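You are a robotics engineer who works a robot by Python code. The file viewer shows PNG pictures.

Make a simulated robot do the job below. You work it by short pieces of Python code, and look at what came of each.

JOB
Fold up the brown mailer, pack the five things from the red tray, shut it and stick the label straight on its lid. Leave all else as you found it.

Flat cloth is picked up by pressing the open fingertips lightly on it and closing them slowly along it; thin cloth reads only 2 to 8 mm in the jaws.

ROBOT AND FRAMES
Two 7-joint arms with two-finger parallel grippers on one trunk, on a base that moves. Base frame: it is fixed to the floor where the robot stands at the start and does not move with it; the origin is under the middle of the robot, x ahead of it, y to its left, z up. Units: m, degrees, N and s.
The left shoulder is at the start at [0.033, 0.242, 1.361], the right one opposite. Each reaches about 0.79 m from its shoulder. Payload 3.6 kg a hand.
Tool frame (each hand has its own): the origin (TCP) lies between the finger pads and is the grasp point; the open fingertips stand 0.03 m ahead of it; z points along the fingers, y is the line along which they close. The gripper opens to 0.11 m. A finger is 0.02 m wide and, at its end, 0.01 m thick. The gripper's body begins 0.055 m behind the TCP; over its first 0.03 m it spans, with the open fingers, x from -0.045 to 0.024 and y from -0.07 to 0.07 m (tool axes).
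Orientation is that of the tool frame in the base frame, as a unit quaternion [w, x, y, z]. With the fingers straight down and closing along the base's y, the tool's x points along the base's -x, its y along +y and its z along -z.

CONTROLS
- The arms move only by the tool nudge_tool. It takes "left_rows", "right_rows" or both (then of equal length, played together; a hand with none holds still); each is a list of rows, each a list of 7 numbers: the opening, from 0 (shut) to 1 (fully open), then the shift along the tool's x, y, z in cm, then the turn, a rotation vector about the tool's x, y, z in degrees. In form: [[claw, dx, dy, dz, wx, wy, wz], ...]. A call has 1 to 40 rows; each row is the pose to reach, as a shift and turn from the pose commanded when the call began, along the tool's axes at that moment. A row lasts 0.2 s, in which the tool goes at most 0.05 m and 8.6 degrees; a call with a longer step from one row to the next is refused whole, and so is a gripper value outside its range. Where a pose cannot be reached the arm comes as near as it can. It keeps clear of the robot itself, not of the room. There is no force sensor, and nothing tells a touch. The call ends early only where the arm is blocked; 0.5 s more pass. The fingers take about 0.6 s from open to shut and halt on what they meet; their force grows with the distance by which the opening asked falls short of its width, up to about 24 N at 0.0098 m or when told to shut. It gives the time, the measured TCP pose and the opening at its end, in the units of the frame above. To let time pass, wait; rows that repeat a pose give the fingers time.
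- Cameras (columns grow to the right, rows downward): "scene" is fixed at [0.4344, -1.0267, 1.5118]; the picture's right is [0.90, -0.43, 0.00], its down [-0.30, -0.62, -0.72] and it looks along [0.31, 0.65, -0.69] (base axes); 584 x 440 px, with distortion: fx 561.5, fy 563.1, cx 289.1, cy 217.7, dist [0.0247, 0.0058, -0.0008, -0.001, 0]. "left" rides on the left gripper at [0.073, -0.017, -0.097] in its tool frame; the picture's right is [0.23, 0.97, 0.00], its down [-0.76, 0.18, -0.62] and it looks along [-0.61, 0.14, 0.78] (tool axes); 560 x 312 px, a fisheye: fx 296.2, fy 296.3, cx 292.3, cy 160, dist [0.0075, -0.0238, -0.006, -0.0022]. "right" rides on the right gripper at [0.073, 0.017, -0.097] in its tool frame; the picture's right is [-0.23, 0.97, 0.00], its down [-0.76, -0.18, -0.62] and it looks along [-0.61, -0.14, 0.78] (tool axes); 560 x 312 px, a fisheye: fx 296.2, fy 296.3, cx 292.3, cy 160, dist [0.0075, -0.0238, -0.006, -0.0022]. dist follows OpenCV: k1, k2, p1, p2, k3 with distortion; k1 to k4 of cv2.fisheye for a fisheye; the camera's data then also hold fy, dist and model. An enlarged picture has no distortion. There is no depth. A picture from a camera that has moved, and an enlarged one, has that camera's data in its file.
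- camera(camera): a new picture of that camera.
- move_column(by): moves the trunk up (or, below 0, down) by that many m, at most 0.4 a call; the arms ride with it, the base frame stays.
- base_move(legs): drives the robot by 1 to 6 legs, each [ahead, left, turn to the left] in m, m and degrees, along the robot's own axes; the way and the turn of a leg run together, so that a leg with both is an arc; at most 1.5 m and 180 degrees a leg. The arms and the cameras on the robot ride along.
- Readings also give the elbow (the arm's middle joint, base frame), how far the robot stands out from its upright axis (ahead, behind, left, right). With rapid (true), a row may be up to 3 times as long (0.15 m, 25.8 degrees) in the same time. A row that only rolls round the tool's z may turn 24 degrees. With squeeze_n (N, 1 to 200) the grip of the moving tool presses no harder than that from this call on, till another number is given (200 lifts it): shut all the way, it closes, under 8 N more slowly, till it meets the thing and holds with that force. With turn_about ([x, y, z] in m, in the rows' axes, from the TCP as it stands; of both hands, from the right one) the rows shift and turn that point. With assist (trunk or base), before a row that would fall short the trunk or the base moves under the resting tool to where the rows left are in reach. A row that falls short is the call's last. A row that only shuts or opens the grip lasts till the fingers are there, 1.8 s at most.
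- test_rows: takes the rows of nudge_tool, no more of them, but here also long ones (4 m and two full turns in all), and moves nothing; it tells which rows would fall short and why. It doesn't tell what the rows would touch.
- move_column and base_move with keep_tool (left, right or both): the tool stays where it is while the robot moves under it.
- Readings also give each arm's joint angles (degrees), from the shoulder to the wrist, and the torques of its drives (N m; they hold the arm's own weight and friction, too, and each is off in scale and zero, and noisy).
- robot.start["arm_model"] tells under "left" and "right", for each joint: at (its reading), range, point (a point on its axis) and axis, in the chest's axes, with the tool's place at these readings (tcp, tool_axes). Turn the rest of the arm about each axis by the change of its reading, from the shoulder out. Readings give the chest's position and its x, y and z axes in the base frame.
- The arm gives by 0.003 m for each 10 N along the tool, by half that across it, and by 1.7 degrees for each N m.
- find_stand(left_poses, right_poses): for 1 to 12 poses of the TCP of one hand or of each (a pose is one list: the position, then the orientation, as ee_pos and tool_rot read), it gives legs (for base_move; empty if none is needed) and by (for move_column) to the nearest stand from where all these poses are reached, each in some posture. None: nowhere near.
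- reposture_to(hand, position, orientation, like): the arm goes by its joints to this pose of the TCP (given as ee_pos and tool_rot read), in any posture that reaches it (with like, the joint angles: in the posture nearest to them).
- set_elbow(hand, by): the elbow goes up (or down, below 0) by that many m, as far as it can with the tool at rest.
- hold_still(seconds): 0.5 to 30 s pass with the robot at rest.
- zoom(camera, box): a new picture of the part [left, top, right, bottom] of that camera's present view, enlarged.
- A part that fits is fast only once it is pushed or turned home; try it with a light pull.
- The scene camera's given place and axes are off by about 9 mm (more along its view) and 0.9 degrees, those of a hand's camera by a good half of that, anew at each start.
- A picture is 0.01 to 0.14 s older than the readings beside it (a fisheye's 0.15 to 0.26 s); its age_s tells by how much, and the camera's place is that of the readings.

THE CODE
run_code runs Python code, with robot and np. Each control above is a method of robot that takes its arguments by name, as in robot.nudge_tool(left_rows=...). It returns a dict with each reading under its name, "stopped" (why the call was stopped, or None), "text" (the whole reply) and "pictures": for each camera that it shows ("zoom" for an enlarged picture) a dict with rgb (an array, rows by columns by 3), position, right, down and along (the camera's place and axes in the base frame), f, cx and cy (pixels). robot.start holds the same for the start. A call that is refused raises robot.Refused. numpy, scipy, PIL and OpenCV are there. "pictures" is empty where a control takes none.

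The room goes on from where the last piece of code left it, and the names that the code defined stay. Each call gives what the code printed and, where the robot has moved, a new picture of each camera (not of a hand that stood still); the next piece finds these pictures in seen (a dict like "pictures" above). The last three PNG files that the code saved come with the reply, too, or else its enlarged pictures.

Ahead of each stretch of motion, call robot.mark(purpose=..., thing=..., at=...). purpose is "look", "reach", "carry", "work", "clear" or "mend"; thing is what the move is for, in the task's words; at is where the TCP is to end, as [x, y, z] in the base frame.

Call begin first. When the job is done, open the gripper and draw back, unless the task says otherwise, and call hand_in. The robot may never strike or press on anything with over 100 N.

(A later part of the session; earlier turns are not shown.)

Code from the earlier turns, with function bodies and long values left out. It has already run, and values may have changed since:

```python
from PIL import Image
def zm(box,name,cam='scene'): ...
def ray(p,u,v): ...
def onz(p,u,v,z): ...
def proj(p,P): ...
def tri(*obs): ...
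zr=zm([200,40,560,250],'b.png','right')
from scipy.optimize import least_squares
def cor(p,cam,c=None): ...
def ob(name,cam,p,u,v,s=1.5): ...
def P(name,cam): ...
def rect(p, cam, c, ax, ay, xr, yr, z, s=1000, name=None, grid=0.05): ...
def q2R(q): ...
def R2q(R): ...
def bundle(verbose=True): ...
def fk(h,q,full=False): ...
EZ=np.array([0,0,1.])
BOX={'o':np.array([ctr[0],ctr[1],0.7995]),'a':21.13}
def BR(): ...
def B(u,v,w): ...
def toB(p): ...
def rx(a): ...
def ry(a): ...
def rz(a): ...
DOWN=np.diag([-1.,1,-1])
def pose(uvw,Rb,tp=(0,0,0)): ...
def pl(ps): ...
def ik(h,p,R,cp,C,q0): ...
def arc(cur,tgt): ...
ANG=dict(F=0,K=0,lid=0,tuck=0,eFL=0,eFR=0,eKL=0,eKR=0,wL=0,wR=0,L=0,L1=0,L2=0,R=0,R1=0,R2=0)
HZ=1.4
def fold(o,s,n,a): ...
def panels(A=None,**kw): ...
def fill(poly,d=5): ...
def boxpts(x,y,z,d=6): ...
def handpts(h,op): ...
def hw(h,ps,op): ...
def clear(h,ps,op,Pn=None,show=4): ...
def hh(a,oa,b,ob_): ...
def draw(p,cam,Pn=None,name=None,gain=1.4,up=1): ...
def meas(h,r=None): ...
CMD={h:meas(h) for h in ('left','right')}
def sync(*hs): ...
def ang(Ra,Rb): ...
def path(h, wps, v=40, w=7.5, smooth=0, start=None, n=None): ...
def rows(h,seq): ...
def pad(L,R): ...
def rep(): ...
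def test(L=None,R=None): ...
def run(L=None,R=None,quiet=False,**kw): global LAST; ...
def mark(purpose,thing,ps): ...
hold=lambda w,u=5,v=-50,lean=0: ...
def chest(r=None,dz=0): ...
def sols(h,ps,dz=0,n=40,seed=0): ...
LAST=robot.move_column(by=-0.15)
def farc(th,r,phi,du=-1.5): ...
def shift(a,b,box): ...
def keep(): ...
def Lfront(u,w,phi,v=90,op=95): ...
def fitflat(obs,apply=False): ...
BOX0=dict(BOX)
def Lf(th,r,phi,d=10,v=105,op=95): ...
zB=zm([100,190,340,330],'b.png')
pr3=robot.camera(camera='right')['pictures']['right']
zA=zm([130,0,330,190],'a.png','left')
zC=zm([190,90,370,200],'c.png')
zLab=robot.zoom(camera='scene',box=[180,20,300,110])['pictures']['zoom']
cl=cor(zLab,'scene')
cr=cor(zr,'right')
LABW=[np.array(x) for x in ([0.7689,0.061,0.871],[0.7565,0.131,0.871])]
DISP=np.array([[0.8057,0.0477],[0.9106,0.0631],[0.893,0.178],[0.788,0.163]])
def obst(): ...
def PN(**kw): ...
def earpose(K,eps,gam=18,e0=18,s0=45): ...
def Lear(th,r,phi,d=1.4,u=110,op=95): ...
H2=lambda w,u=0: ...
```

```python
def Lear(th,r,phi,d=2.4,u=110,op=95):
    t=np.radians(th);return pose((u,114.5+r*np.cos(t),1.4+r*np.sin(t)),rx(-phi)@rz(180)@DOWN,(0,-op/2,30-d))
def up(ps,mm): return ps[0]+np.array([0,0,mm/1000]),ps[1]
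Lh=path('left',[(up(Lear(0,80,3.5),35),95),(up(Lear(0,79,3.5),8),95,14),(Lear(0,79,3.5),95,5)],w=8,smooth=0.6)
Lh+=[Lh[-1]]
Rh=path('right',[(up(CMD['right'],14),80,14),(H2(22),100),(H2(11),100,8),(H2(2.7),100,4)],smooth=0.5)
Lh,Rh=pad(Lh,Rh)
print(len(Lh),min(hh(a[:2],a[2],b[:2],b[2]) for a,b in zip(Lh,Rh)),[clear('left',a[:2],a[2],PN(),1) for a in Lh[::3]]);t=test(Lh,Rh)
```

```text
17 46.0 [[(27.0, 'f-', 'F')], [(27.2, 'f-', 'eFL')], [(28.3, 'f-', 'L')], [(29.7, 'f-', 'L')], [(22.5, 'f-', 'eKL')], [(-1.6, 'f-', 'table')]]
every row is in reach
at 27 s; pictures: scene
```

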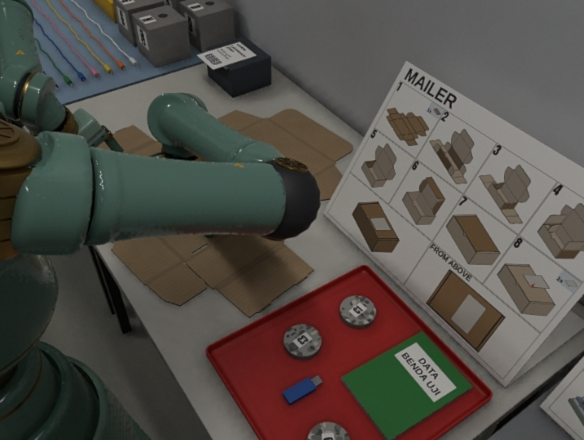

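```python
mark('reach','back ear and base of the mailer',Lh[-1])
run(Lh,Rh,squeeze_n=200)
zA=zm([150,30,270,150],'a.png','left');draw(seen['left'] if False else LAST['pictures']['left'],'left',name='b.png',up=2);
```

```text
left tcp [111.3 145.9  33.7] err [ 1.3 -1.9  1.9] rot [ 0.2  0.2 -0.1] op 94.9 q [83, 25, -103, 75, 107, -78, -109] tq [12.2, 0.73, 4.45, 1.05, -0.12, 0.42, -0.11] elb [-82. 343. 330.]
right tcp [-14.2 -33.8  33.9] err [2.1 1.2 6. ] rot [-0.1 -0.8 -0.1] op 101.9 q [68, 17, -106, 113, 58, -111, 145] tq [4.5, -1.38, 0.46, 1.13, 1.49, 1.68, -0.03] elb [ -64. -312.  253.]
t 30.3 chest [0.2486, -0.3924, 1.2124] stopped None
Traceback (most recent call last):
  File "code43", line 4, in <module>
    zA=zm([150,30,270,150],'a.png','left');draw(seen['left'] if False else LAST['pictures']['left'],'left',name='b.png',up=2);
                                                                           ~~~~~~~~~~~~~~~~^^^^^^^^
KeyError: 'left'
at 30 s; pictures: scene, right, left, a.png
```

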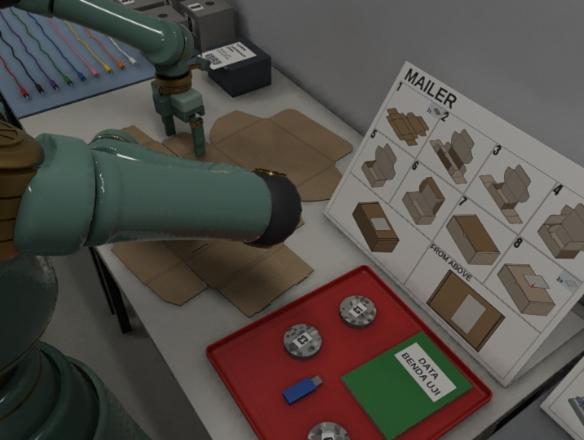

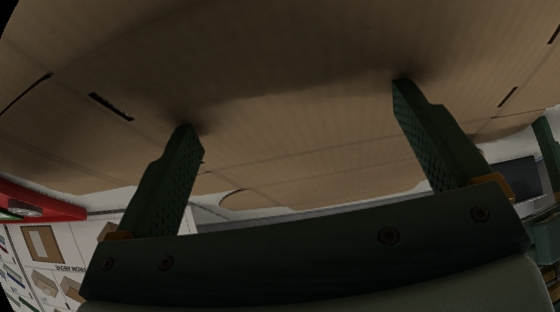

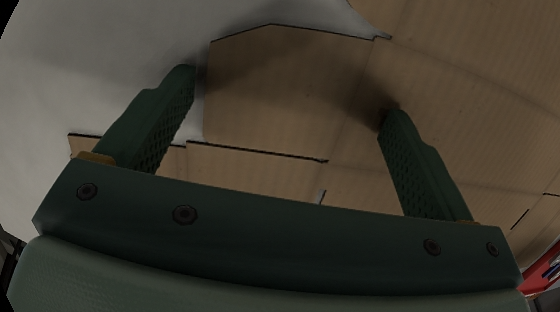

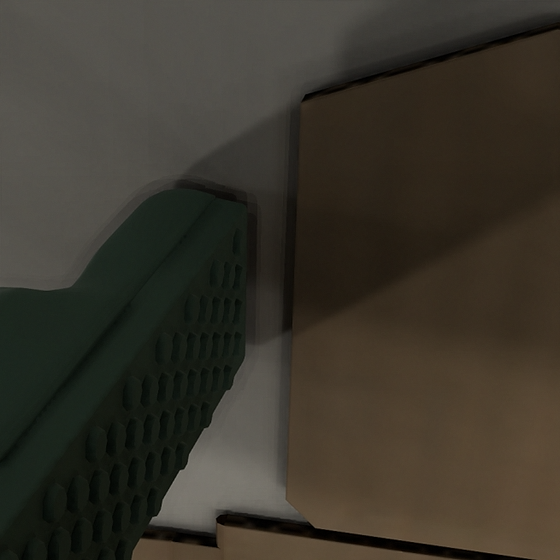

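```python
zB=zm([180,5,400,180],'a.png','left');zC=zm([50,100,210,180],'b.png','left')
zD=zm([150,95,230,170],'c.png')
```

```text
at 30 s; pictures: a.png, b.png, c.png
```

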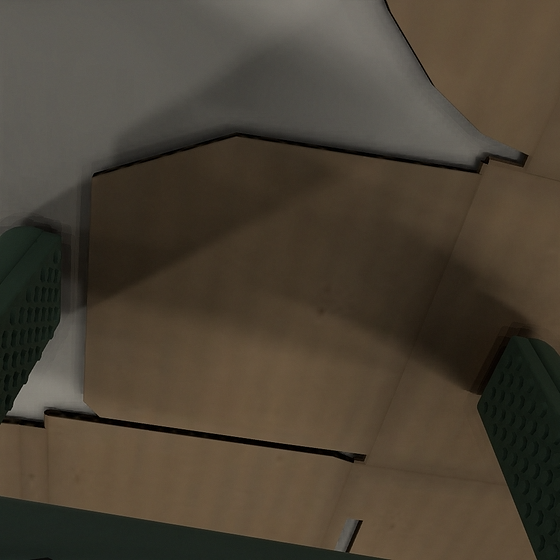

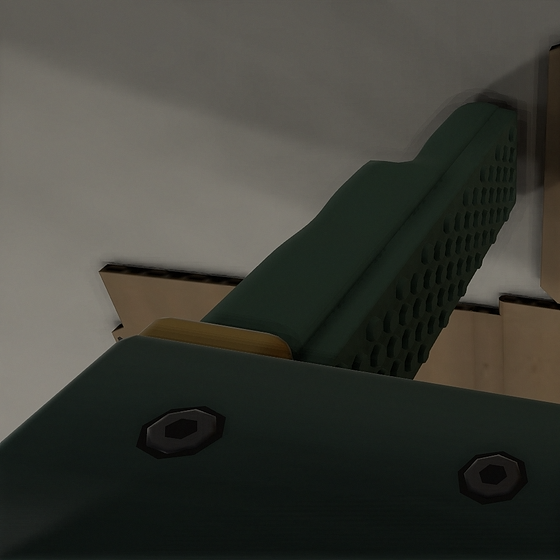

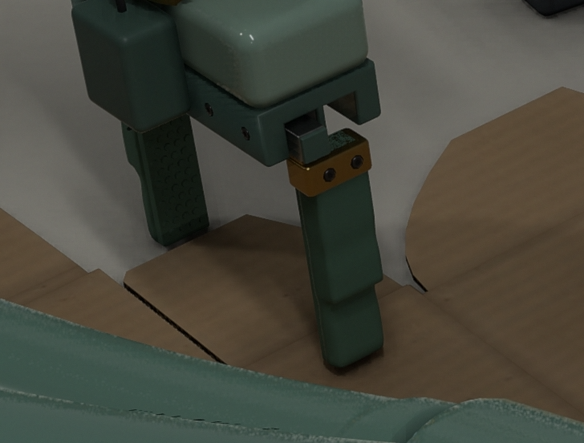

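```python
def relfit(obs,h):
    # offset (mm, box axes) to add to the hand's read position so that the model points fall on their pixels
    def r(x):
        Rm=rz(x[3]);p0=toB(meas(h)[0])
        return np.concatenate([proj(cor(p,h),B(*(Rm@(np.array(m_)-p0)+p0-x[:3])))[0]-[u,v] for m_,p,u,v in obs])
    s=least_squares(r,np.zeros(4));print('offset',s.x.round(2),'res',s.fun.round(1));return s.x
x=relfit([((135.8,187.4,2.8),zB,93,177),((148.3,162.6,2.8),zB,239,137),((77.8,196.4,2.8),zB,44,415),((70.6,277.6,2.8),zC,99,271),((77.8,196.4,2.8),zC,500,302),((56.3,110.5,2.8),zB,362,523),((155,115,2.8),zB,489,159)],'left')
p,R=meas('left');print([toB(p+R@[sx*0.01,-0.0475,0.03])+x[:3] for sx in (1,-1)])
c=cor(zB,'left');print('thick',[ (toB(onz(c,239,137,0.802))), toB(onz(c,239,131,0.799)),toB(onz(c,239,131,0.800))])
c=cor(zC,'left');print('thick',[ (toB(onz(c,99,271,0.802))), toB(onz(c,107,263,0.799)),toB(onz(c,107,263,0.800))])
```

```text
offset [ 0.09 -0.71  0.5   0.08] res [ 0.5  0.2 -2.3  0.3  0.4  1.   0.9 -0.6 -0.6  0.3 -2.4 -0.7  2.9 -0.6]
[array([121.3081, 190.8202,   1.4519]), array([101.3082, 190.8387,   1.5156])]
thick [array([148.4449, 162.9812,   2.8   ]), array([148.7275, 163.0494,  -0.2   ]), array([148.9604, 163.0874,   0.8   ])]
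thick [array([ 70.5408, 278.0586,   2.8   ]), array([ 70.5239, 278.3649,  -0.2   ]), array([ 71.3589, 277.515 ,   0.8   ])]
at 30 s; pictures: none, as the robot has not moved
```

```python
def recal(h,off=(0,0,0),k=1.0):
    true=meas(h)[0]+BR()@np.array(off[:3])/1000;CMD[h]=(CMD[h][0]+k*(true-CMD[h][0]),CMD[h][1])
recal('left',x)
Lh=path('left',[(Lear(0,75.5,3.5,d=1.9),95,3),(Lear(0,69.6,3.5,d=1.7),95,3)]);Lh+=[Lh[-1]]
Lh+=path('left',[(Lear(th,r,ph,d=1.9),95,vv) for th,r,ph,vv in ((3,69.4,4.5,4),(7,69.2,11,6),(12,68.8,21,8),(18,68,33,8))],start=Lh[-1]);Lh+=[Lh[-1]]
print(len(Lh));mark('work','back left ear of the mailer',Lh[-1])
run(Lh,squeeze_n=200)
zD=zm([130,75,250,175],'c.png')
```

```text
12
left tcp [111.7 161.   67.4] err [ 1.7  6.3 -4.5] rot [ 0.5 -0.1  0.1] op 95.8 q [75, 38, -87, 77, 124, -68, -137] tq [13.28, -0.77, 6.47, 4.19, 1.46, 1.24, -0.15] elb [-128.  404.  308.]
right tcp [-14.1 -33.8  34. ] err [2.2 1.2 6.1] rot [ 0.1 -0.8 -0.2] op 101.2 q [68, 17, -105, 114, 59, -112, 145] tq [4.61, -1.48, 0.6, 1.53, 1.38, 1.57, -0.14] elb [ -63. -314.  255.]
t 33.0 chest [0.2477, -0.3921, 1.2088] stopped None
at 33 s; pictures: scene, left, c.png
```

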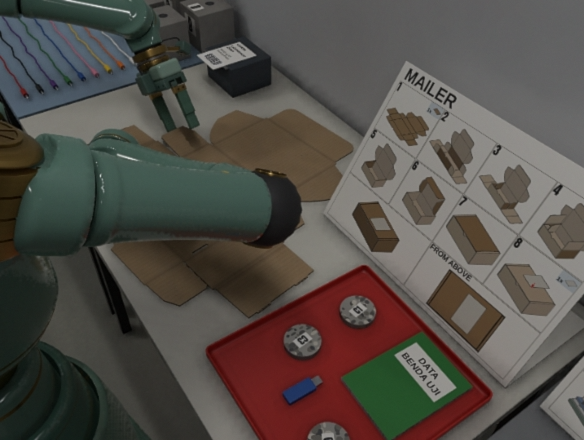

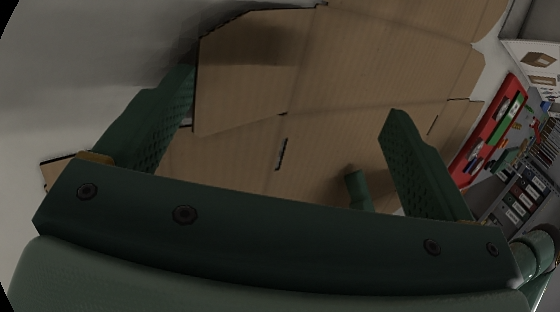

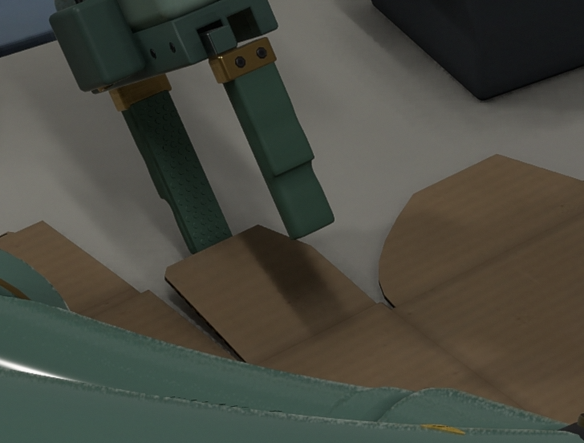

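```python
zA=zm([150,0,350,170],'a.png','left');draw(zA,'left',panels(eKL=16),name='b.png');draw(zD,'scene',panels(eKL=16),name='c.png')
p,R=meas('left');print([toB(p+R@[sx*0.01,-0.0479,0.03]) for sx in (1,-1)]);print(LAST['text'])
```

```text
[array([121.7216, 185.3012,  16.3853]), array([101.7216, 185.2601,  16.3569])]
time: 33.0
left_ee_pos: [0.6443, -0.071, 0.8666]
left_tool_rot: [0.276, 0.948, 0.152, 0.045]
left_opening: 0.0958
left_joint angles: [74.8, 38.2, -87.2, 77.0, 124.0, -68.4, -136.6]
left_joint torques: [13.28, -0.77, 6.47, 4.19, 1.46, 1.24, -0.15]
left_elbow: [0.3412, 0.0856, 1.107]
right_ee_pos: [0.5853, -0.2953, 0.8332]
right_tool_rot: [0.287, -0.149, 0.945, 0.046]
right_opening: 0.1012
right_joint angles: [68.1, 17.3, -105.4, 113.5, 58.7, -111.8, 145.2]
right_joint torques: [4.61, -1.48, 0.6, 1.53, 1.38, 1.57, -0.14]
right_elbow: [0.6258, -0.5773, 1.0539]
left joints allow a turn about the tool's z of: [40.0, -330.0]
trunk travel left (down, up): [-0.325, 0.438]
robot x, y, heading: [0.2048, -0.4034, 21.6]
stands out: [0.637, 0.281, 0.479, 0.368]
chest position: [0.2477, -0.3921, 1.2088]
chest axes: [[0.9229, 0.3637, -0.1263], [-0.3667, 0.9303, -0.0002], [0.1174, 0.0465, 0.992]]
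at 33 s; pictures: a.png, b.png, c.png
```

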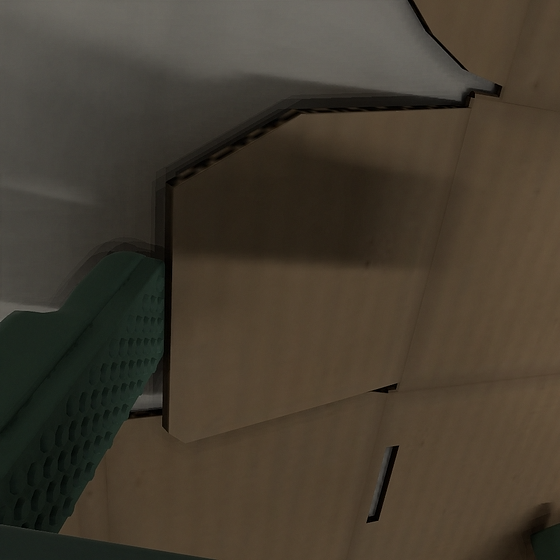

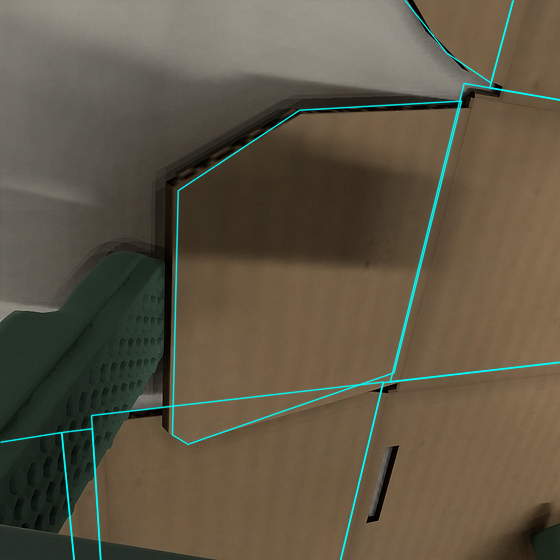

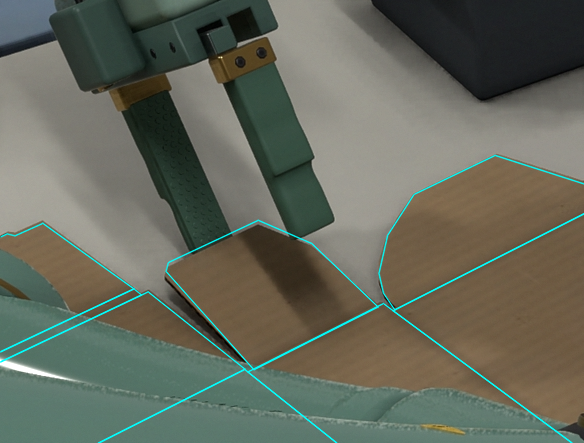

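```python
CMD['left']=(CMD['left'][0]-BR()@np.array([0.4,-2.0,1.8])/1000,CMD['left'][1])
def earpose(K,eps,gam=18,e0=18,s0=45,op=3):
    o,s,n=fold(np.array([77.5,0,HZ]),np.array([1.,0,0]),EZ,K);V=np.array([0,1.,0])
    oe,e,m_=fold(o+114.5*V,V,n,eps);g=np.radians(gam)
    z=-(np.cos(g)*e+np.sin(g)*s);y=m_;x=np.cross(y,z)
    return pose(oe+e0*e+s0*s-1.5*m_,np.stack([x,y,z],1),(0,-op/2,30))
La=path('left',[(Lear(28,69.5,34,d=1.9),95,8),(Lear(38,67,34,d=1.9),90,8),(earpose(0,57,9,42,38,op=60),60,10),(earpose(0,60,op=24),24,10),(earpose(0,60),3,5)])
Lb=path('left',[(earpose(K,e),3) for K,e in ((10,58),(20,54),(32,46),(45,36),(58,26),(70,16),(80,8),(90,0),(102,-3),(115,-3))],start=La[-1],v=12,w=6)
print(len(La),len(Lb));t=test(La+Lb)
cp,C=chest();C=rz(21.6)@ry(7.25);q=np.array(LAST['left_joint angles'])
for a in (La+Lb)[::3]:
    q,e=ik('left',a[0],a[1],cp,C,q);print(q.round(),round(e,2))
```

```text
11 23
left hand would fall short: row 21, 22, 23, 24, 25, 26, 27, 28, 29, 30, 31, 32, 33, 34 (row 21: joint 7 at its end (1 is at the shoulder); short by 0.002 m and 4.0 degrees; another posture of the arm reaches the last pose; with assist the robot looks for a place from which the rows are in reach)
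[  75.   38.  -87.   78.  125.  -68. -136.] 0.0
[  77.   36.  -87.   76.  128.  -72. -134.] 0.0
[  77.   24.  -87.   55.  139.  -88. -138.] 0.0
[  76.   14.  -87.   36.  144.  -99. -143.] 0.0
[  74.   27.  -85.   61.  131.  -82. -145.] 0.0
[  67.   38.  -79.   78.  121.  -65. -157.] 0.0
[  41.   34.  -41.   83.  110.  -76. -171.] 0.0
[  40.  -20.   45.   81.   94. -163. -171.] 12.57
[  35.  -11.   33.   79.  116. -163. -171.] 32.23
[  32.   -4.   23.   79.  130. -163. -171.] 63.43
[  30.   -0.   15.   85.  137. -163. -171.] 98.8
[  27.    1.   12.   96.  137. -163. -171.] 136.7
at 33 s; pictures: scene
```

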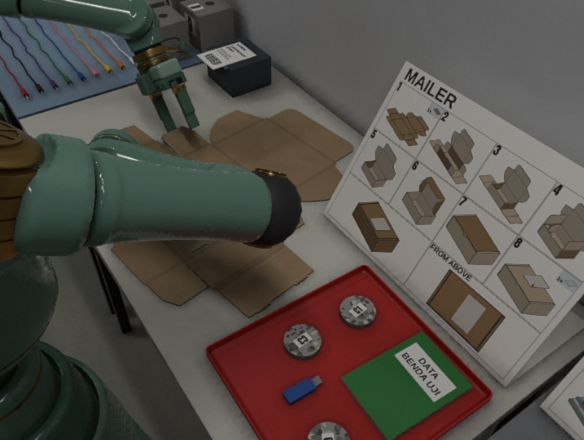

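```python
La=path('left',[(Lear(28,69.5,34,d=1.9),95,8),(Lear(38,67,34,d=1.9),95,8),(Lear(55,57,34,d=0),95,12),(Lear(75,52,30,d=0),95,14),(Lear(98,52,25,d=0),95,14)])
La+=[La[-1]]
La+=path('left',[(Lear(75,56,25,d=0),95,16),(Lear(52,62,22,d=0),95,16)],start=La[-1]);La+=[La[-1]]*2
test(La);mark('work','back left ear of the mailer',La[-1])
run(La)
zD=zm([130,75,250,175],'c.png');zA=zm([180,0,400,190],'a.png','left')
```

```text
every row is in reach
left tcp [111.8 124.7 100.3] err [1.8 4.9 4.4] rot [ 1.6 -0.7 -0.5] op 96.2 q [84, 32, -95, 82, 116, -73, -117] tq [6.95, -3.39, 3.4, 4.68, 2.32, 1.51, 0.1] elb [-96. 379. 346.]
right tcp [-15.6 -33.7  34.5] err [0.8 1.3 6.6] rot [ 0.1 -0.5 -0.5] op 99.3 q [68, 17, -105, 113, 59, -112, 146] tq [6.01, -1.51, 1.29, 0.09, 0.45, 1.14, -0.35] elb [ -62. -310.  255.]
t 36.0 chest [0.2466, -0.391, 1.211] stopped None
at 36 s; pictures: scene, left, c.png, a.png
```

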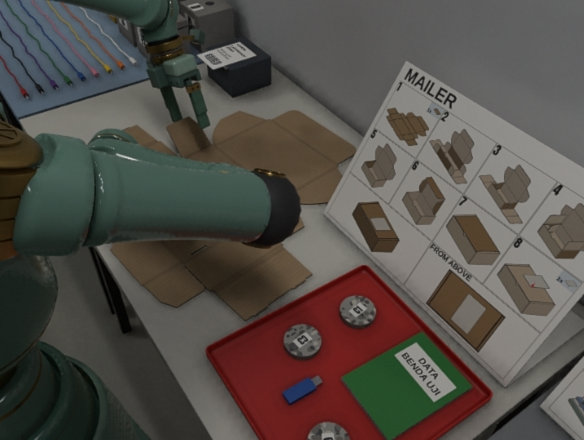

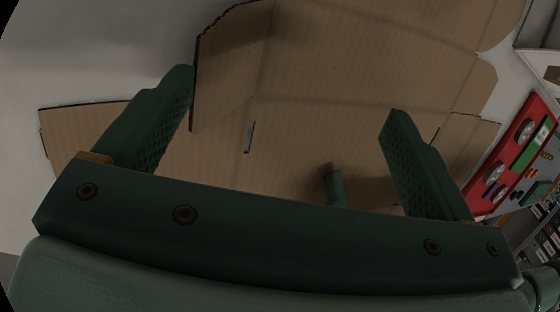

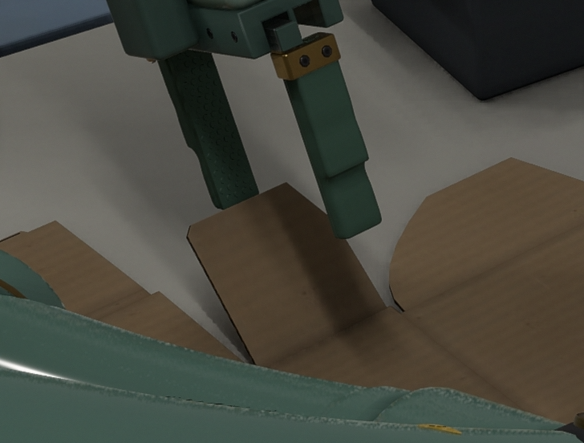

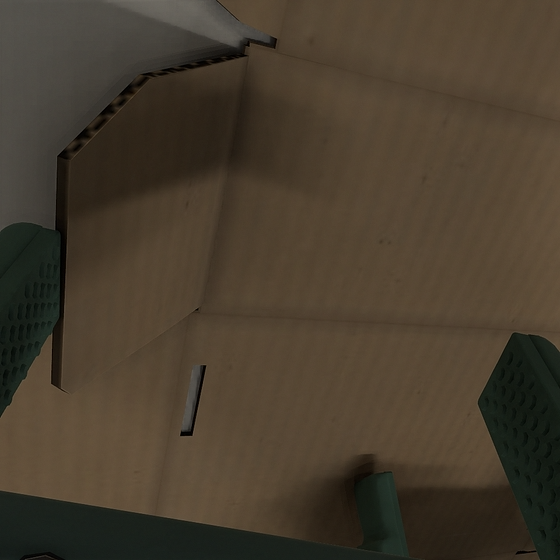

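```python
def fitmodel(obs,free,apply=False,A=None,pos=True):
    # obs: (panel, vertex index, pic, cam, u, v); free: angle names
    A=dict(ANG if A is None else A)
    def r(x):
        Pn=panels(A,**dict(zip(free,x[3:])));Rm=rz(x[2]);out=[]
        for pn,i,p,cam,u,v in obs:
            pt=Pn[pn][i] if pn else np.array(i,float)
            out.append((proj(cor(p,cam),B(*(Rm@pt+[x[0],x[1],0])))[0]-[u,v])/p['f']*np.linalg.norm(B(*pt)-p['position'])*1000)
        return np.concatenate(out+[x[:3]*(1e-3 if pos else 100)])
    s=least_squares(r,[0,0,0]+[A[k] for k in free]);print('shift',s.x[:3].round(2),dict(zip(free,s.x[3:].round(1).tolist())),'res mm',s.fun[:-3].round(1))
    if apply:
        BOX['o']=B(s.x[0],s.x[1],0);BOX['a']+=s.x[2];ANG.update(dict(zip(free,s.x[3:])))
    return s.x
zB=zm([100,190,340,330],'b.png')
ob1=[(None,(70.6,277.6,2.8),zD,'scene',56,221),(None,(77.8,196.4,2.8),zD,'scene',158,292),(None,(272.8,176.1,2.8),zD,'scene',511,157),(None,(221.2,176.1,2.8),zD,'scene',427,197),(None,(155,115,2.8),zA,'left',249,45),(None,(56.3,110.5,2.8),zA,'left',206,365),(None,(25.3,110.5,2.8),zA,'left',192,436),
('eKL',3,zD,'scene',287,183),('eKL',2,zD,'scene',190,226),('eKL',3,zA,'left',64,157),('eKL',4,zA,'left',145,76)]
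x=fitmodel(ob1,['eKL'],A=dict(ANG,eKL=45))
La=path('left',[(Lear(50,76,22,d=0),95,6),(Lear(46,84,22,d=0),95,6)]);La+=[La[-1]]*3
mark('mend','back left ear of the mailer',La[-1])
run(La)
zD=zm([130,75,250,175],'c.png');zA=zm([180,0,400,190],'a.png','left');zB=zm([100,190,340,330],'b.png')
```

```text
shift [-2.54 -2.91 -1.46] {'eKL': 46.5} res mm [-0.4  0.1 -0.1 -0.2 -0.5  1.5  0.4  0.4  0.2 -1.1 -0.5  0.3 -0.2 -0.6 -0.7  0.6  0.9 -0.1  0.   0.3 -0.   0. ]
left tcp [109.9 139.9 107.5] err [-0.1 -0.2  0.1] rot [ 0.1  0.1 -0.1] op 94.9 q [85, 35, -95, 83, 119, -73, -120] tq [13.84, 1.03, 6.31, 1.64, 0.14, 0.35, -0.12] elb [-105.  393.  352.]
right tcp [-15.6 -33.7  34.5] err [0.8 1.3 6.6] rot [ 0.1 -0.5 -0.5] op 99.3 q [68, 17, -105, 113, 59, -112, 146] tq [6.55, -0.66, 1.27, 0.43, 0.68, 0.97, -0.26] elb [ -63. -310.  254.]
t 38.1 chest [0.247, -0.3915, 1.2106] stopped None
at 38 s; pictures: scene, left, c.png, a.png, b.png
```

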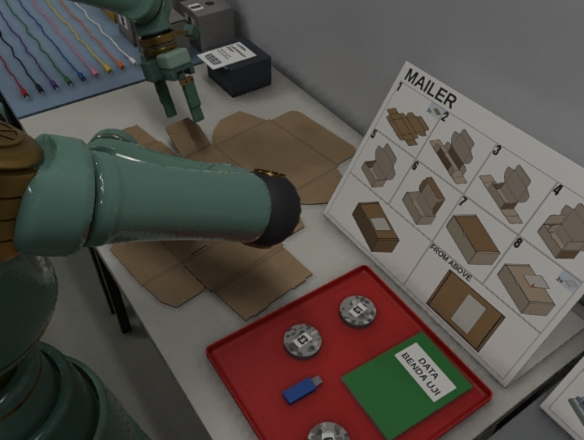

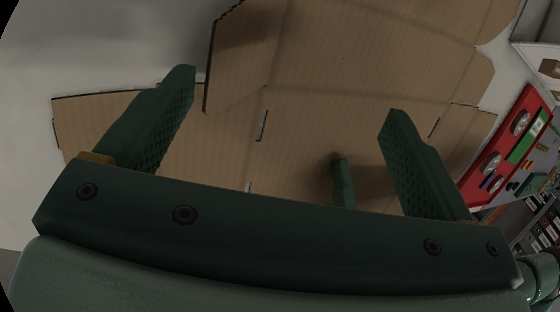

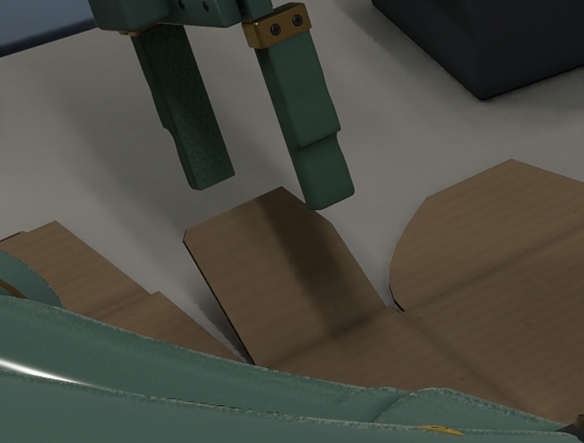

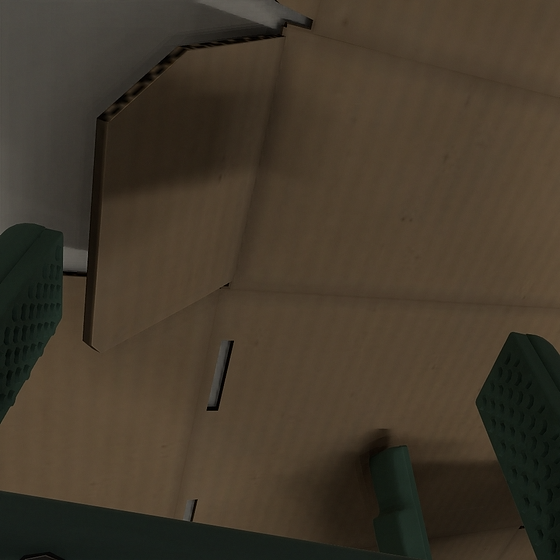

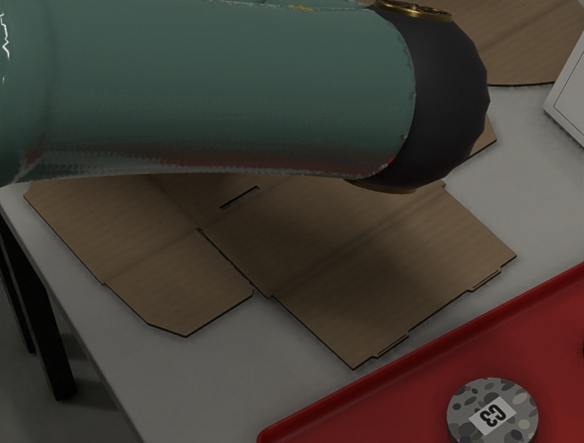

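```python
ob1=[(None,(70.6,277.6,2.8),zD,'scene',56,221),(None,(77.8,196.4,2.8),zD,'scene',158,292),(None,(272.8,176.1,2.8),zD,'scene',511,159),(None,(221.2,176.1,2.8),zD,'scene',427,198),(None,(155,115,2.8),zA,'left',286,25),(None,(56.3,110.5,2.8),zA,'left',234,341),(None,(25.3,110.5,2.8),zA,'left',218,410),
(None,(-70.6,-277.6,2.8),zB,'scene',355,368),(None,(70.6,-277.6,2.8),zB,'scene',516,257),(None,(-153.6,-115.5,2.8),zB,'scene',102,284),
('eKL',3,zD,'scene',282,187),('eKL',2,zD,'scene',185,231),('eKL',3,zA,'left',102,120),('eKL',4,zA,'left',182,49)]
x=fitmodel(ob1,['eKL'],True,A=dict(ANG,eKL=45));print(BOX);draw(zA,'left',name='a.png');
```

```text
shift [-1.25 -2.98 -1.32] {'eKL': 40.3} res mm [ 0.  -0.2  0.5 -0.6 -0.3 -0.1  0.8 -0.7  1.   0.3 -0.6  1.3 -0.5  0.9 -0.7  0.3  0.6 -1.3  0.5 -0.2 -0.3  0.8  1.6 -0.4 -0.5  0.6 -0.   0.3]
{'o': array([ 0.588 , -0.262 ,  0.7992]), 'a': np.float64(16.808671909372986)}
at 38 s; pictures: a.png
```

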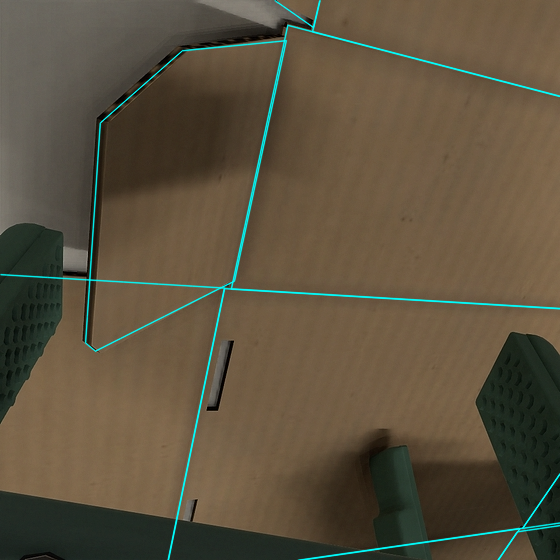

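```python
LAST=robot.hold_still(seconds=2);rep()
zD2=zm([130,75,250,175],'c.png');zA2=zm([180,0,400,190],'a.png','left')
print(shift(zA['rgb'],zA2['rgb'],(80,90,150,170)),shift(zA['rgb'],zA2['rgb'],(190,330,250,420)))
```

```text
left tcp [107.9 145.3 107.4] err [-0.1 -0.3 -0. ] rot [ 0.1  0.1 -0.1] op 94.9 q [85, 35, -95, 83, 119, -73, -120] tq [13.96, 1.32, 6.01, 1.81, 0.14, 0.39, -0.11] elb [-113.  394.  352.]
right tcp [-13.6 -31.   34.5] err [0.7 1.3 6.6] rot [ 0.1 -0.5 -0.5] op 99.3 q [68, 17, -105, 113, 59, -112, 146] tq [6.43, -0.87, 1.4, 0.3, 0.73, 1.03, -0.25] elb [ -54. -309.  254.]
t 40.1 chest [0.2469, -0.3915, 1.2106] stopped None
(array([-0.5328,  5.1603]), 0.998590917219953) (array([-0.266 ,  2.6859]), 0.9984305080302815)
at 40 s; pictures: scene, c.png, a.png
```

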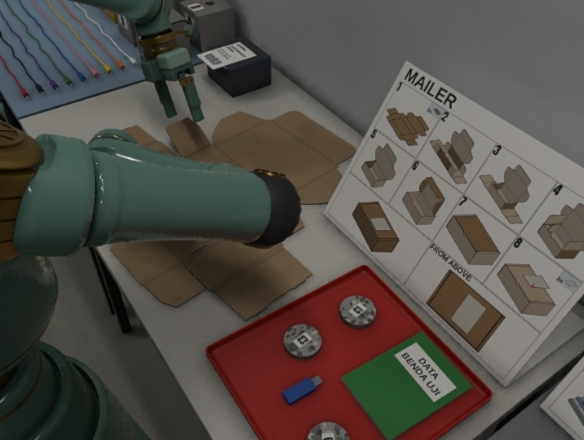

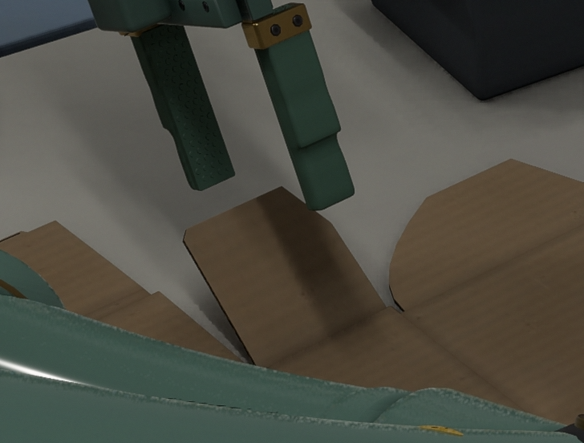

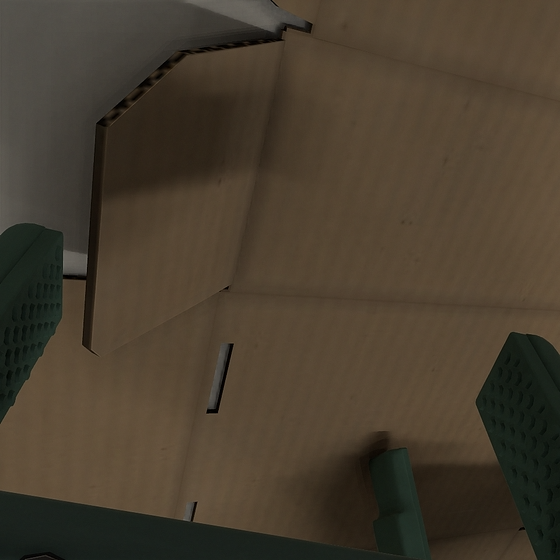

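```python
def arcs(f,a,b,step=12):
    return [f(t) for t in np.linspace(a,b,int(abs(b-a)/step)+2)]
La=path('left',[(Lear(26,82,24,d=0),95,14),(Lear(27,54,26,d=0),95,14)]+[(ps,95,14) for ps in arcs(lambda t:Lear(t,52,26,d=0),38,128)],smooth=0.5)
La+=[La[-1]]
La+=path('left',[(ps,95,20) for ps in arcs(lambda t:Lear(t,54,26,d=0),120,58)],start=La[-1]);La+=[La[-1]]*2
print(len(La),min(hh(a[:2],a[2],CMD['right'],100) for a in La),clear('left',La[2][:2],95,PN(),2));test(La);mark('work','back left ear of the mailer',La[-1])
run(La)
zD=zm([130,75,250,175],'c.png');zA=zm([180,0,400,190],'a.png','left')
```

```text
18 105.4 [(10.4, 'f-', 'eKL'), (27.3, 'f-', 'table')]
every row is in reach
left tcp [110.4 114.7  93.1] err [ 0.4  1.2 -1.9] rot [0.1 0.3 0.2] op 94.9 q [82, 32, -93, 80, 120, -70, -123] tq [13.92, 0.94, 5.79, 1.92, 0.2, 0.38, -0.09] elb [-104.  375.  335.]
right tcp [-13.5 -31.   34.5] err [0.9 1.4 6.6] rot [ 0.  -0.5 -0.6] op 99.3 q [68, 17, -105, 114, 59, -112, 146] tq [6.32, -0.76, 0.98, 0.52, 0.76, 0.89, -0.21] elb [ -54. -309.  254.]
t 43.8 chest [0.2472, -0.3926, 1.2108] stopped None
at 44 s; pictures: scene, left, c.png, a.png
```

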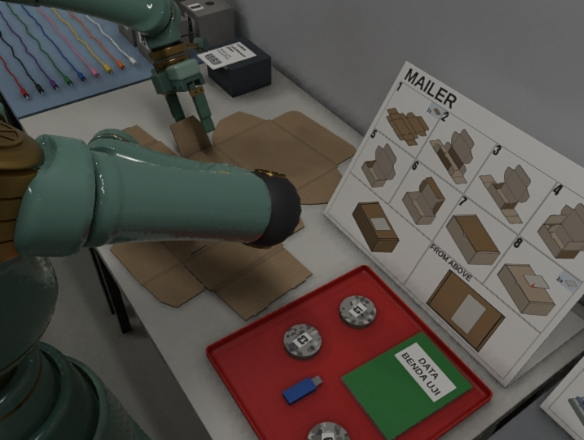

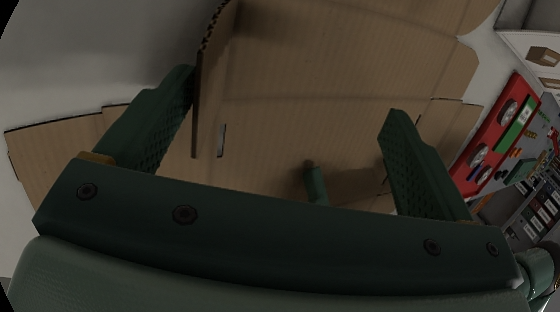

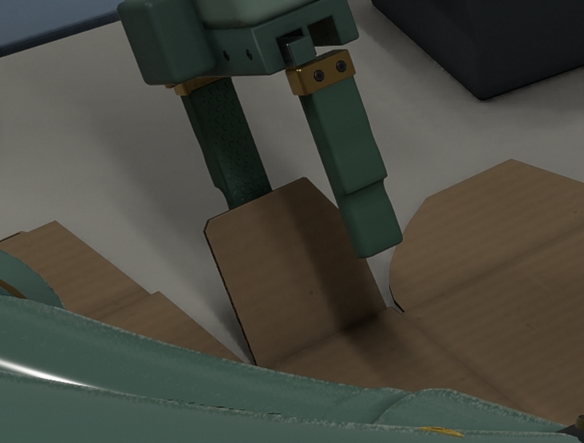

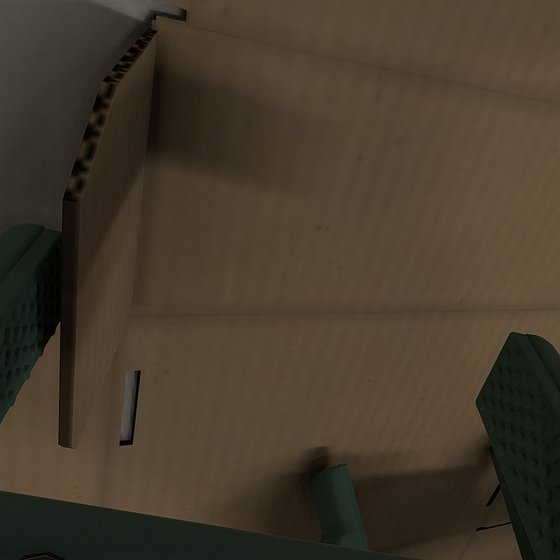

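```python
ob1=[(None,(70.6,277.6,2.8),zD,'scene',56,221),(None,(77.8,196.4,2.8),zD,'scene',158,292),(None,(272.8,176.1,2.8),zD,'scene',511,159),(None,(155,115,2.8),zA,'left',153,16),(None,(56.3,110.5,2.8),zA,'left',141,371),(None,(25.3,110.5,2.8),zA,'left',132,445),
('eKL',3,zD,'scene',304,177),('eKL',2,zD,'scene',207,221),('eKL',3,zA,'left',70,199),('eKL',4,zA,'left',108,83)]
x=fitmodel(ob1,['eKL'])
La=path('left',[(Lear(32,58,26,d=0),95,12)]);La+=[La[-1]]*3
run(La)
zD=zm([130,75,250,175],'c.png');zA=zm([180,0,400,190],'a.png','left')
```

```text
shift [-0.55  0.14 -0.01] {'eKL': 62.9} res mm [-0.5 -0.  -0.  -0.4 -0.7  0.   1.7 -0.2 -0.7  0.3 -0.4 -0.4  0.   0.3  1.1 -0.5 -0.6  0.5  0.1  0.2]
left tcp [111.4 136.2  77.9] err [ 1.4  2.  -2. ] rot [0.1 0.2 0.3] op 94.9 q [80, 33, -93, 79, 119, -70, -127] tq [14.5, 1.23, 5.81, 2.15, 0.13, 0.45, -0.06] elb [-115.  383.  323.]
right tcp [-13.5 -31.   34.5] err [0.9 1.4 6.6] rot [ 0.  -0.5 -0.6] op 99.3 q [68, 17, -105, 114, 59, -112, 146] tq [6.35, -0.48, 1.23, 0.44, 0.71, 1.05, -0.24] elb [ -54. -309.  254.]
t 45.1 chest [0.2472, -0.3925, 1.2108] stopped None
at 45 s; pictures: scene, left, c.png, a.png
```

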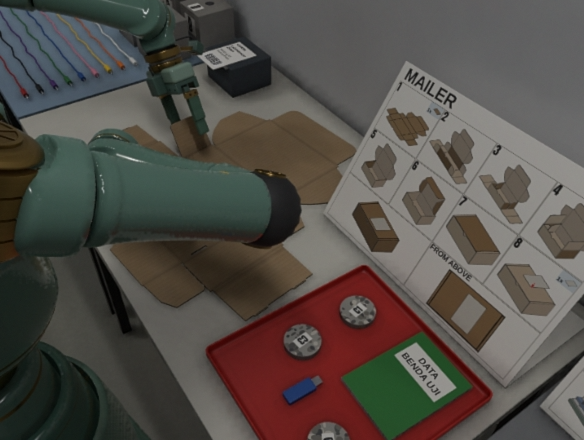

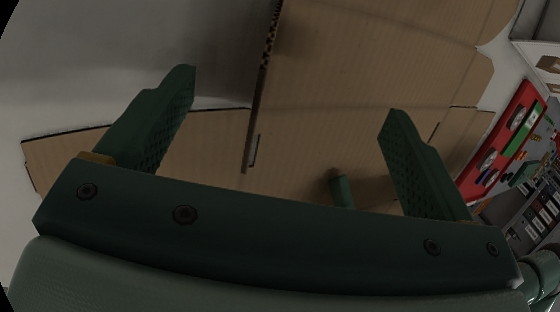

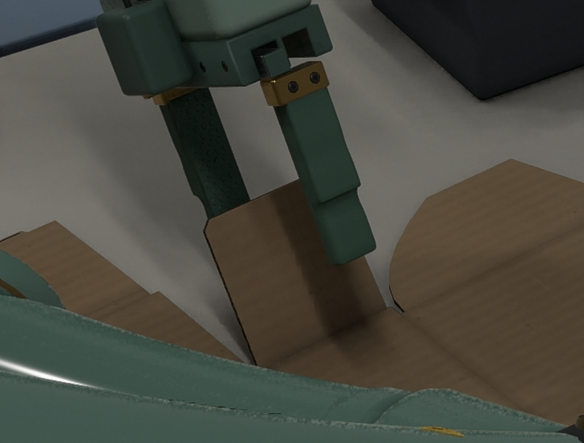

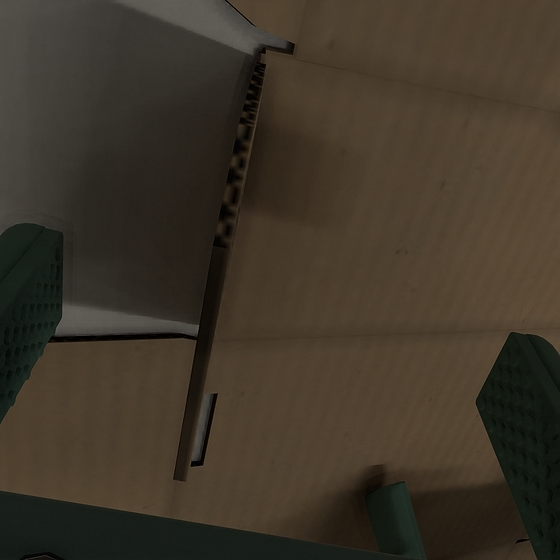

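```python
ANG['eKL']=62.9
La=path('left',[(ps,95,16) for ps in arcs(lambda t:Lear(t,52,26,d=0),45,125)]);La+=[La[-1]]
mark('work','back left ear of the mailer',Lear(173,52,12,d=0))
run(La)
La=path('left',[(ps,95,14) for ps in arcs(lambda t:Lear(t,52,26-14*(t-125)/49.5,d=0),137,174.5)]);La+=[La[-1]]*2
run(La)
zD=zm([130,75,250,175],'c.png')
```

```text
left tcp [111.3  54.2  91.3] err [ 1.3 -0.9 -0.5] rot [0.2 0.3 0.1] op 94.9 q [82, 24, -95, 77, 116, -68, -117] tq [14.91, 0.74, 6.13, 2.62, 0.18, 0.71, -0.12] elb [-84. 336. 332.]
right tcp [-13.5 -31.   34.5] err [0.9 1.4 6.6] rot [ 0.  -0.5 -0.6] op 99.3 q [68, 17, -105, 113, 59, -112, 146] tq [5.98, -0.46, 1.06, 0.55, 0.65, 1.27, -0.32] elb [ -59. -308.  255.]
t 46.7 chest [0.2472, -0.3918, 1.2119] stopped None
left tcp [109.8  24.7  49.5] err [-0.2  2.2  3.9] rot [1.  0.  0.4] op 95.0 q [83, 10, -102, 68, 110, -74, -106] tq [9.46, -0.16, 2.76, 0.67, -0.33, 0.85, -0.25] elb [-66. 269. 328.]
right tcp [-13.6 -30.9  34.5] err [0.8 1.4 6.6] rot [ 0.1 -0.7 -0.5] op 99.3 q [68, 17, -105, 113, 59, -112, 146] tq [5.72, -1.05, 0.91, 0.59, 1.03, 1.32, -0.3] elb [ -59. -308.  255.]
t 48.2 chest [0.245, -0.3918, 1.2116] stopped None
at 48 s; pictures: scene, left, c.png
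```

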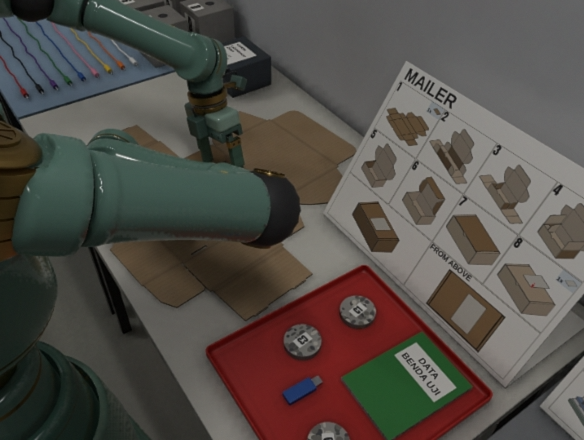

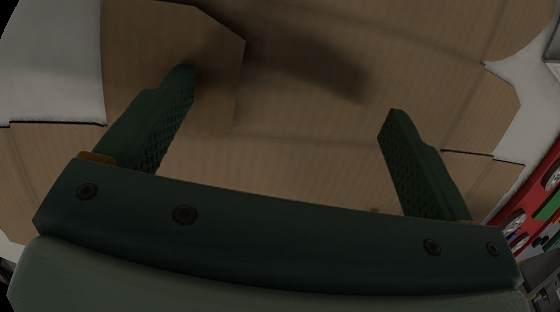

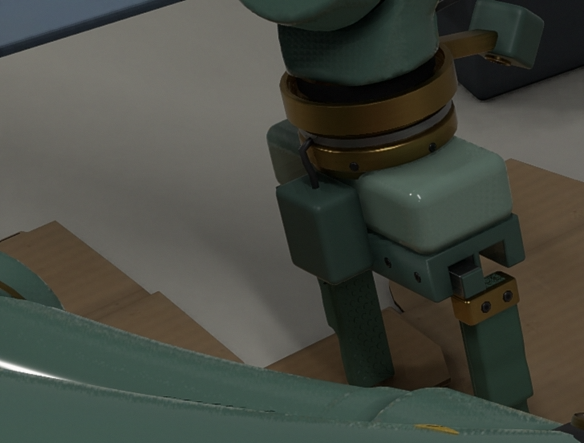

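```python
La=[]
for t in np.linspace(165,92,7):
    op=float(np.interp(t,[92,130,165],[36,62,90]));La.append((Lear(t,52,float(np.interp(t,[92,130,165],[2,14,14])),d=0,op=op),op,14))
epin=lambda op:pose((110,114.5+1.5,38),rz(180)@DOWN,(0,-op/2,30))
La=path('left',La+[(epin(14),14,8)]);La+=[(*epin(3),0.)]*2
Rh=path('right',[(up(CMD['right'],16),100,8),(hold(25,u=20,v=-30),100)],smooth=0.6)
La,Rh=pad(La,Rh);print(len(La),min(hh(a[:2],a[2],b[:2],b[2]) for a,b in zip(La,Rh)));test(La,Rh)
mark('reach','back left ear of the mailer',La[-1])
run(La,Rh,squeeze_n=200)
zD=zm([130,75,250,175],'c.png')
```

```text
11 41.2
every row is in reach
left tcp [111.9 113.   69.1] err [ 1.9 -1.5  1.1] rot [-0.4 -0.1 -0. ] op 2.3 q [90, 19, -107, 77, 111, -82, -102] tq [11.5, 3.19, 2.86, 0.21, -0.59, -0.53, -0.14] elb [-68. 319. 361.]
right tcp [ 19.9 -30.5  53.7] err [-0.1 -0.5 -1.3] rot [-0.1  0.2  0.3] op 100.0 q [74, 18, -91, 95, 99, -101, 114] tq [13.89, -0.86, 5.87, 1.84, 0.03, -0.14, 0.0] elb [ -38. -311.  288.]
t 50.7 chest [0.2494, -0.3926, 1.2098] stopped None
at 51 s; pictures: scene, right, left, c.png
```

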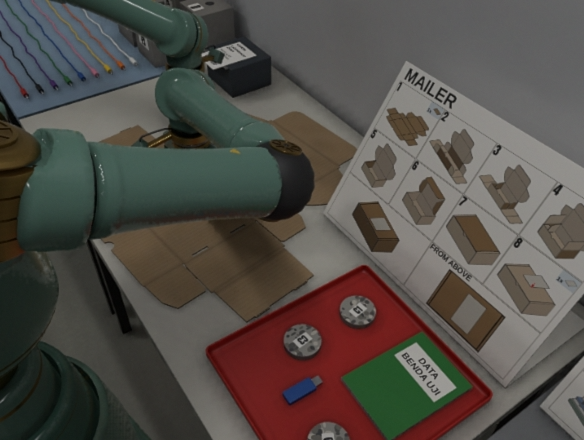

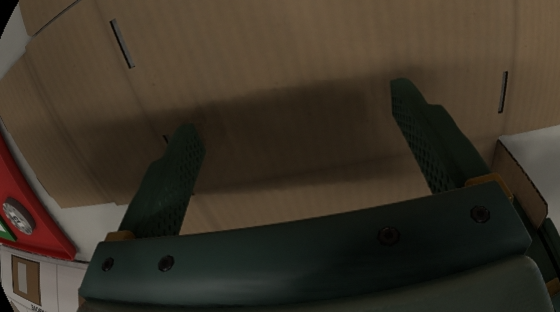

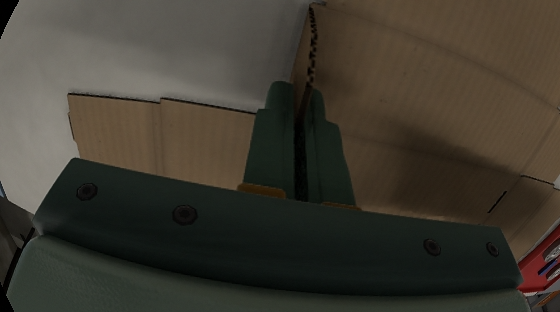

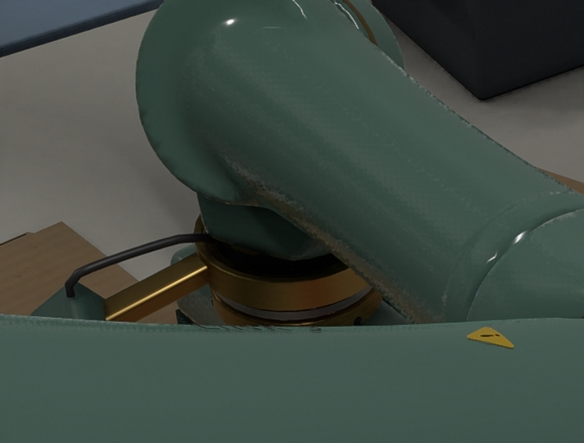

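```python
OLD=dict(BOX)
def carry(ps,old,new):
    Rz_=rz(new['a']-old['a']);return new['o']+Rz_@(ps[0]-old['o']),Rz_@ps[1]
NEW={'o':BOX0['o']+rz(BOX0['a'])@np.array([-0.024,0,0]),'a':20.6}
tgt=up(carry(CMD['left'],OLD,NEW),1.5);BOX.update(NEW)
La=path('left',[(tgt,0,7)]);La=[(p,R,0.) for p,R,o in La]
Rh=path('right',[(hold(14,u=38,v=-32),100)],n=len(La))
Rh+=path('right',[(hold(5,u=38,v=-32),100,8),(hold(-3.5,u=38,v=-32),100,5)],start=Rh[-1])
La,Rh=pad(La,Rh);print(len(La),min(hh(a[:2],a[2],b[:2],b[2]) for a,b in zip(La,Rh)));test(La,Rh)
mark('carry','mailer, front wall over the table edge',La[-1])
run(La,Rh)
zB=zm([90,190,330,330],'b.png');zC=zm([250,90,370,200],'c.png')
```

```text
7 35.8
every row is in reach
left tcp [111.8 115.1  69.2] err [ 1.8  0.6 -0.3] rot [ 0.1 -0.4  0. ] op 2.3 q [91, 23, -110, 84, 109, -80, -95] tq [11.66, 0.78, 3.74, 2.2, 0.61, 0.01, -0.21] elb [-38. 337. 369.]
right tcp [ 39.1 -30.   33.7] err [1.1 2.  7.2] rot [ 0.   0.1 -0.1] op 99.9 q [71, 17, -91, 91, 95, -99, 108] tq [9.02, 0.72, 1.76, -0.62, -0.65, 0.23, -0.24] elb [ -45. -301.  278.]
t 52.4 chest [0.2468, -0.3925, 1.2118] stopped None
at 52 s; pictures: scene, right, left, b.png, c.png
```

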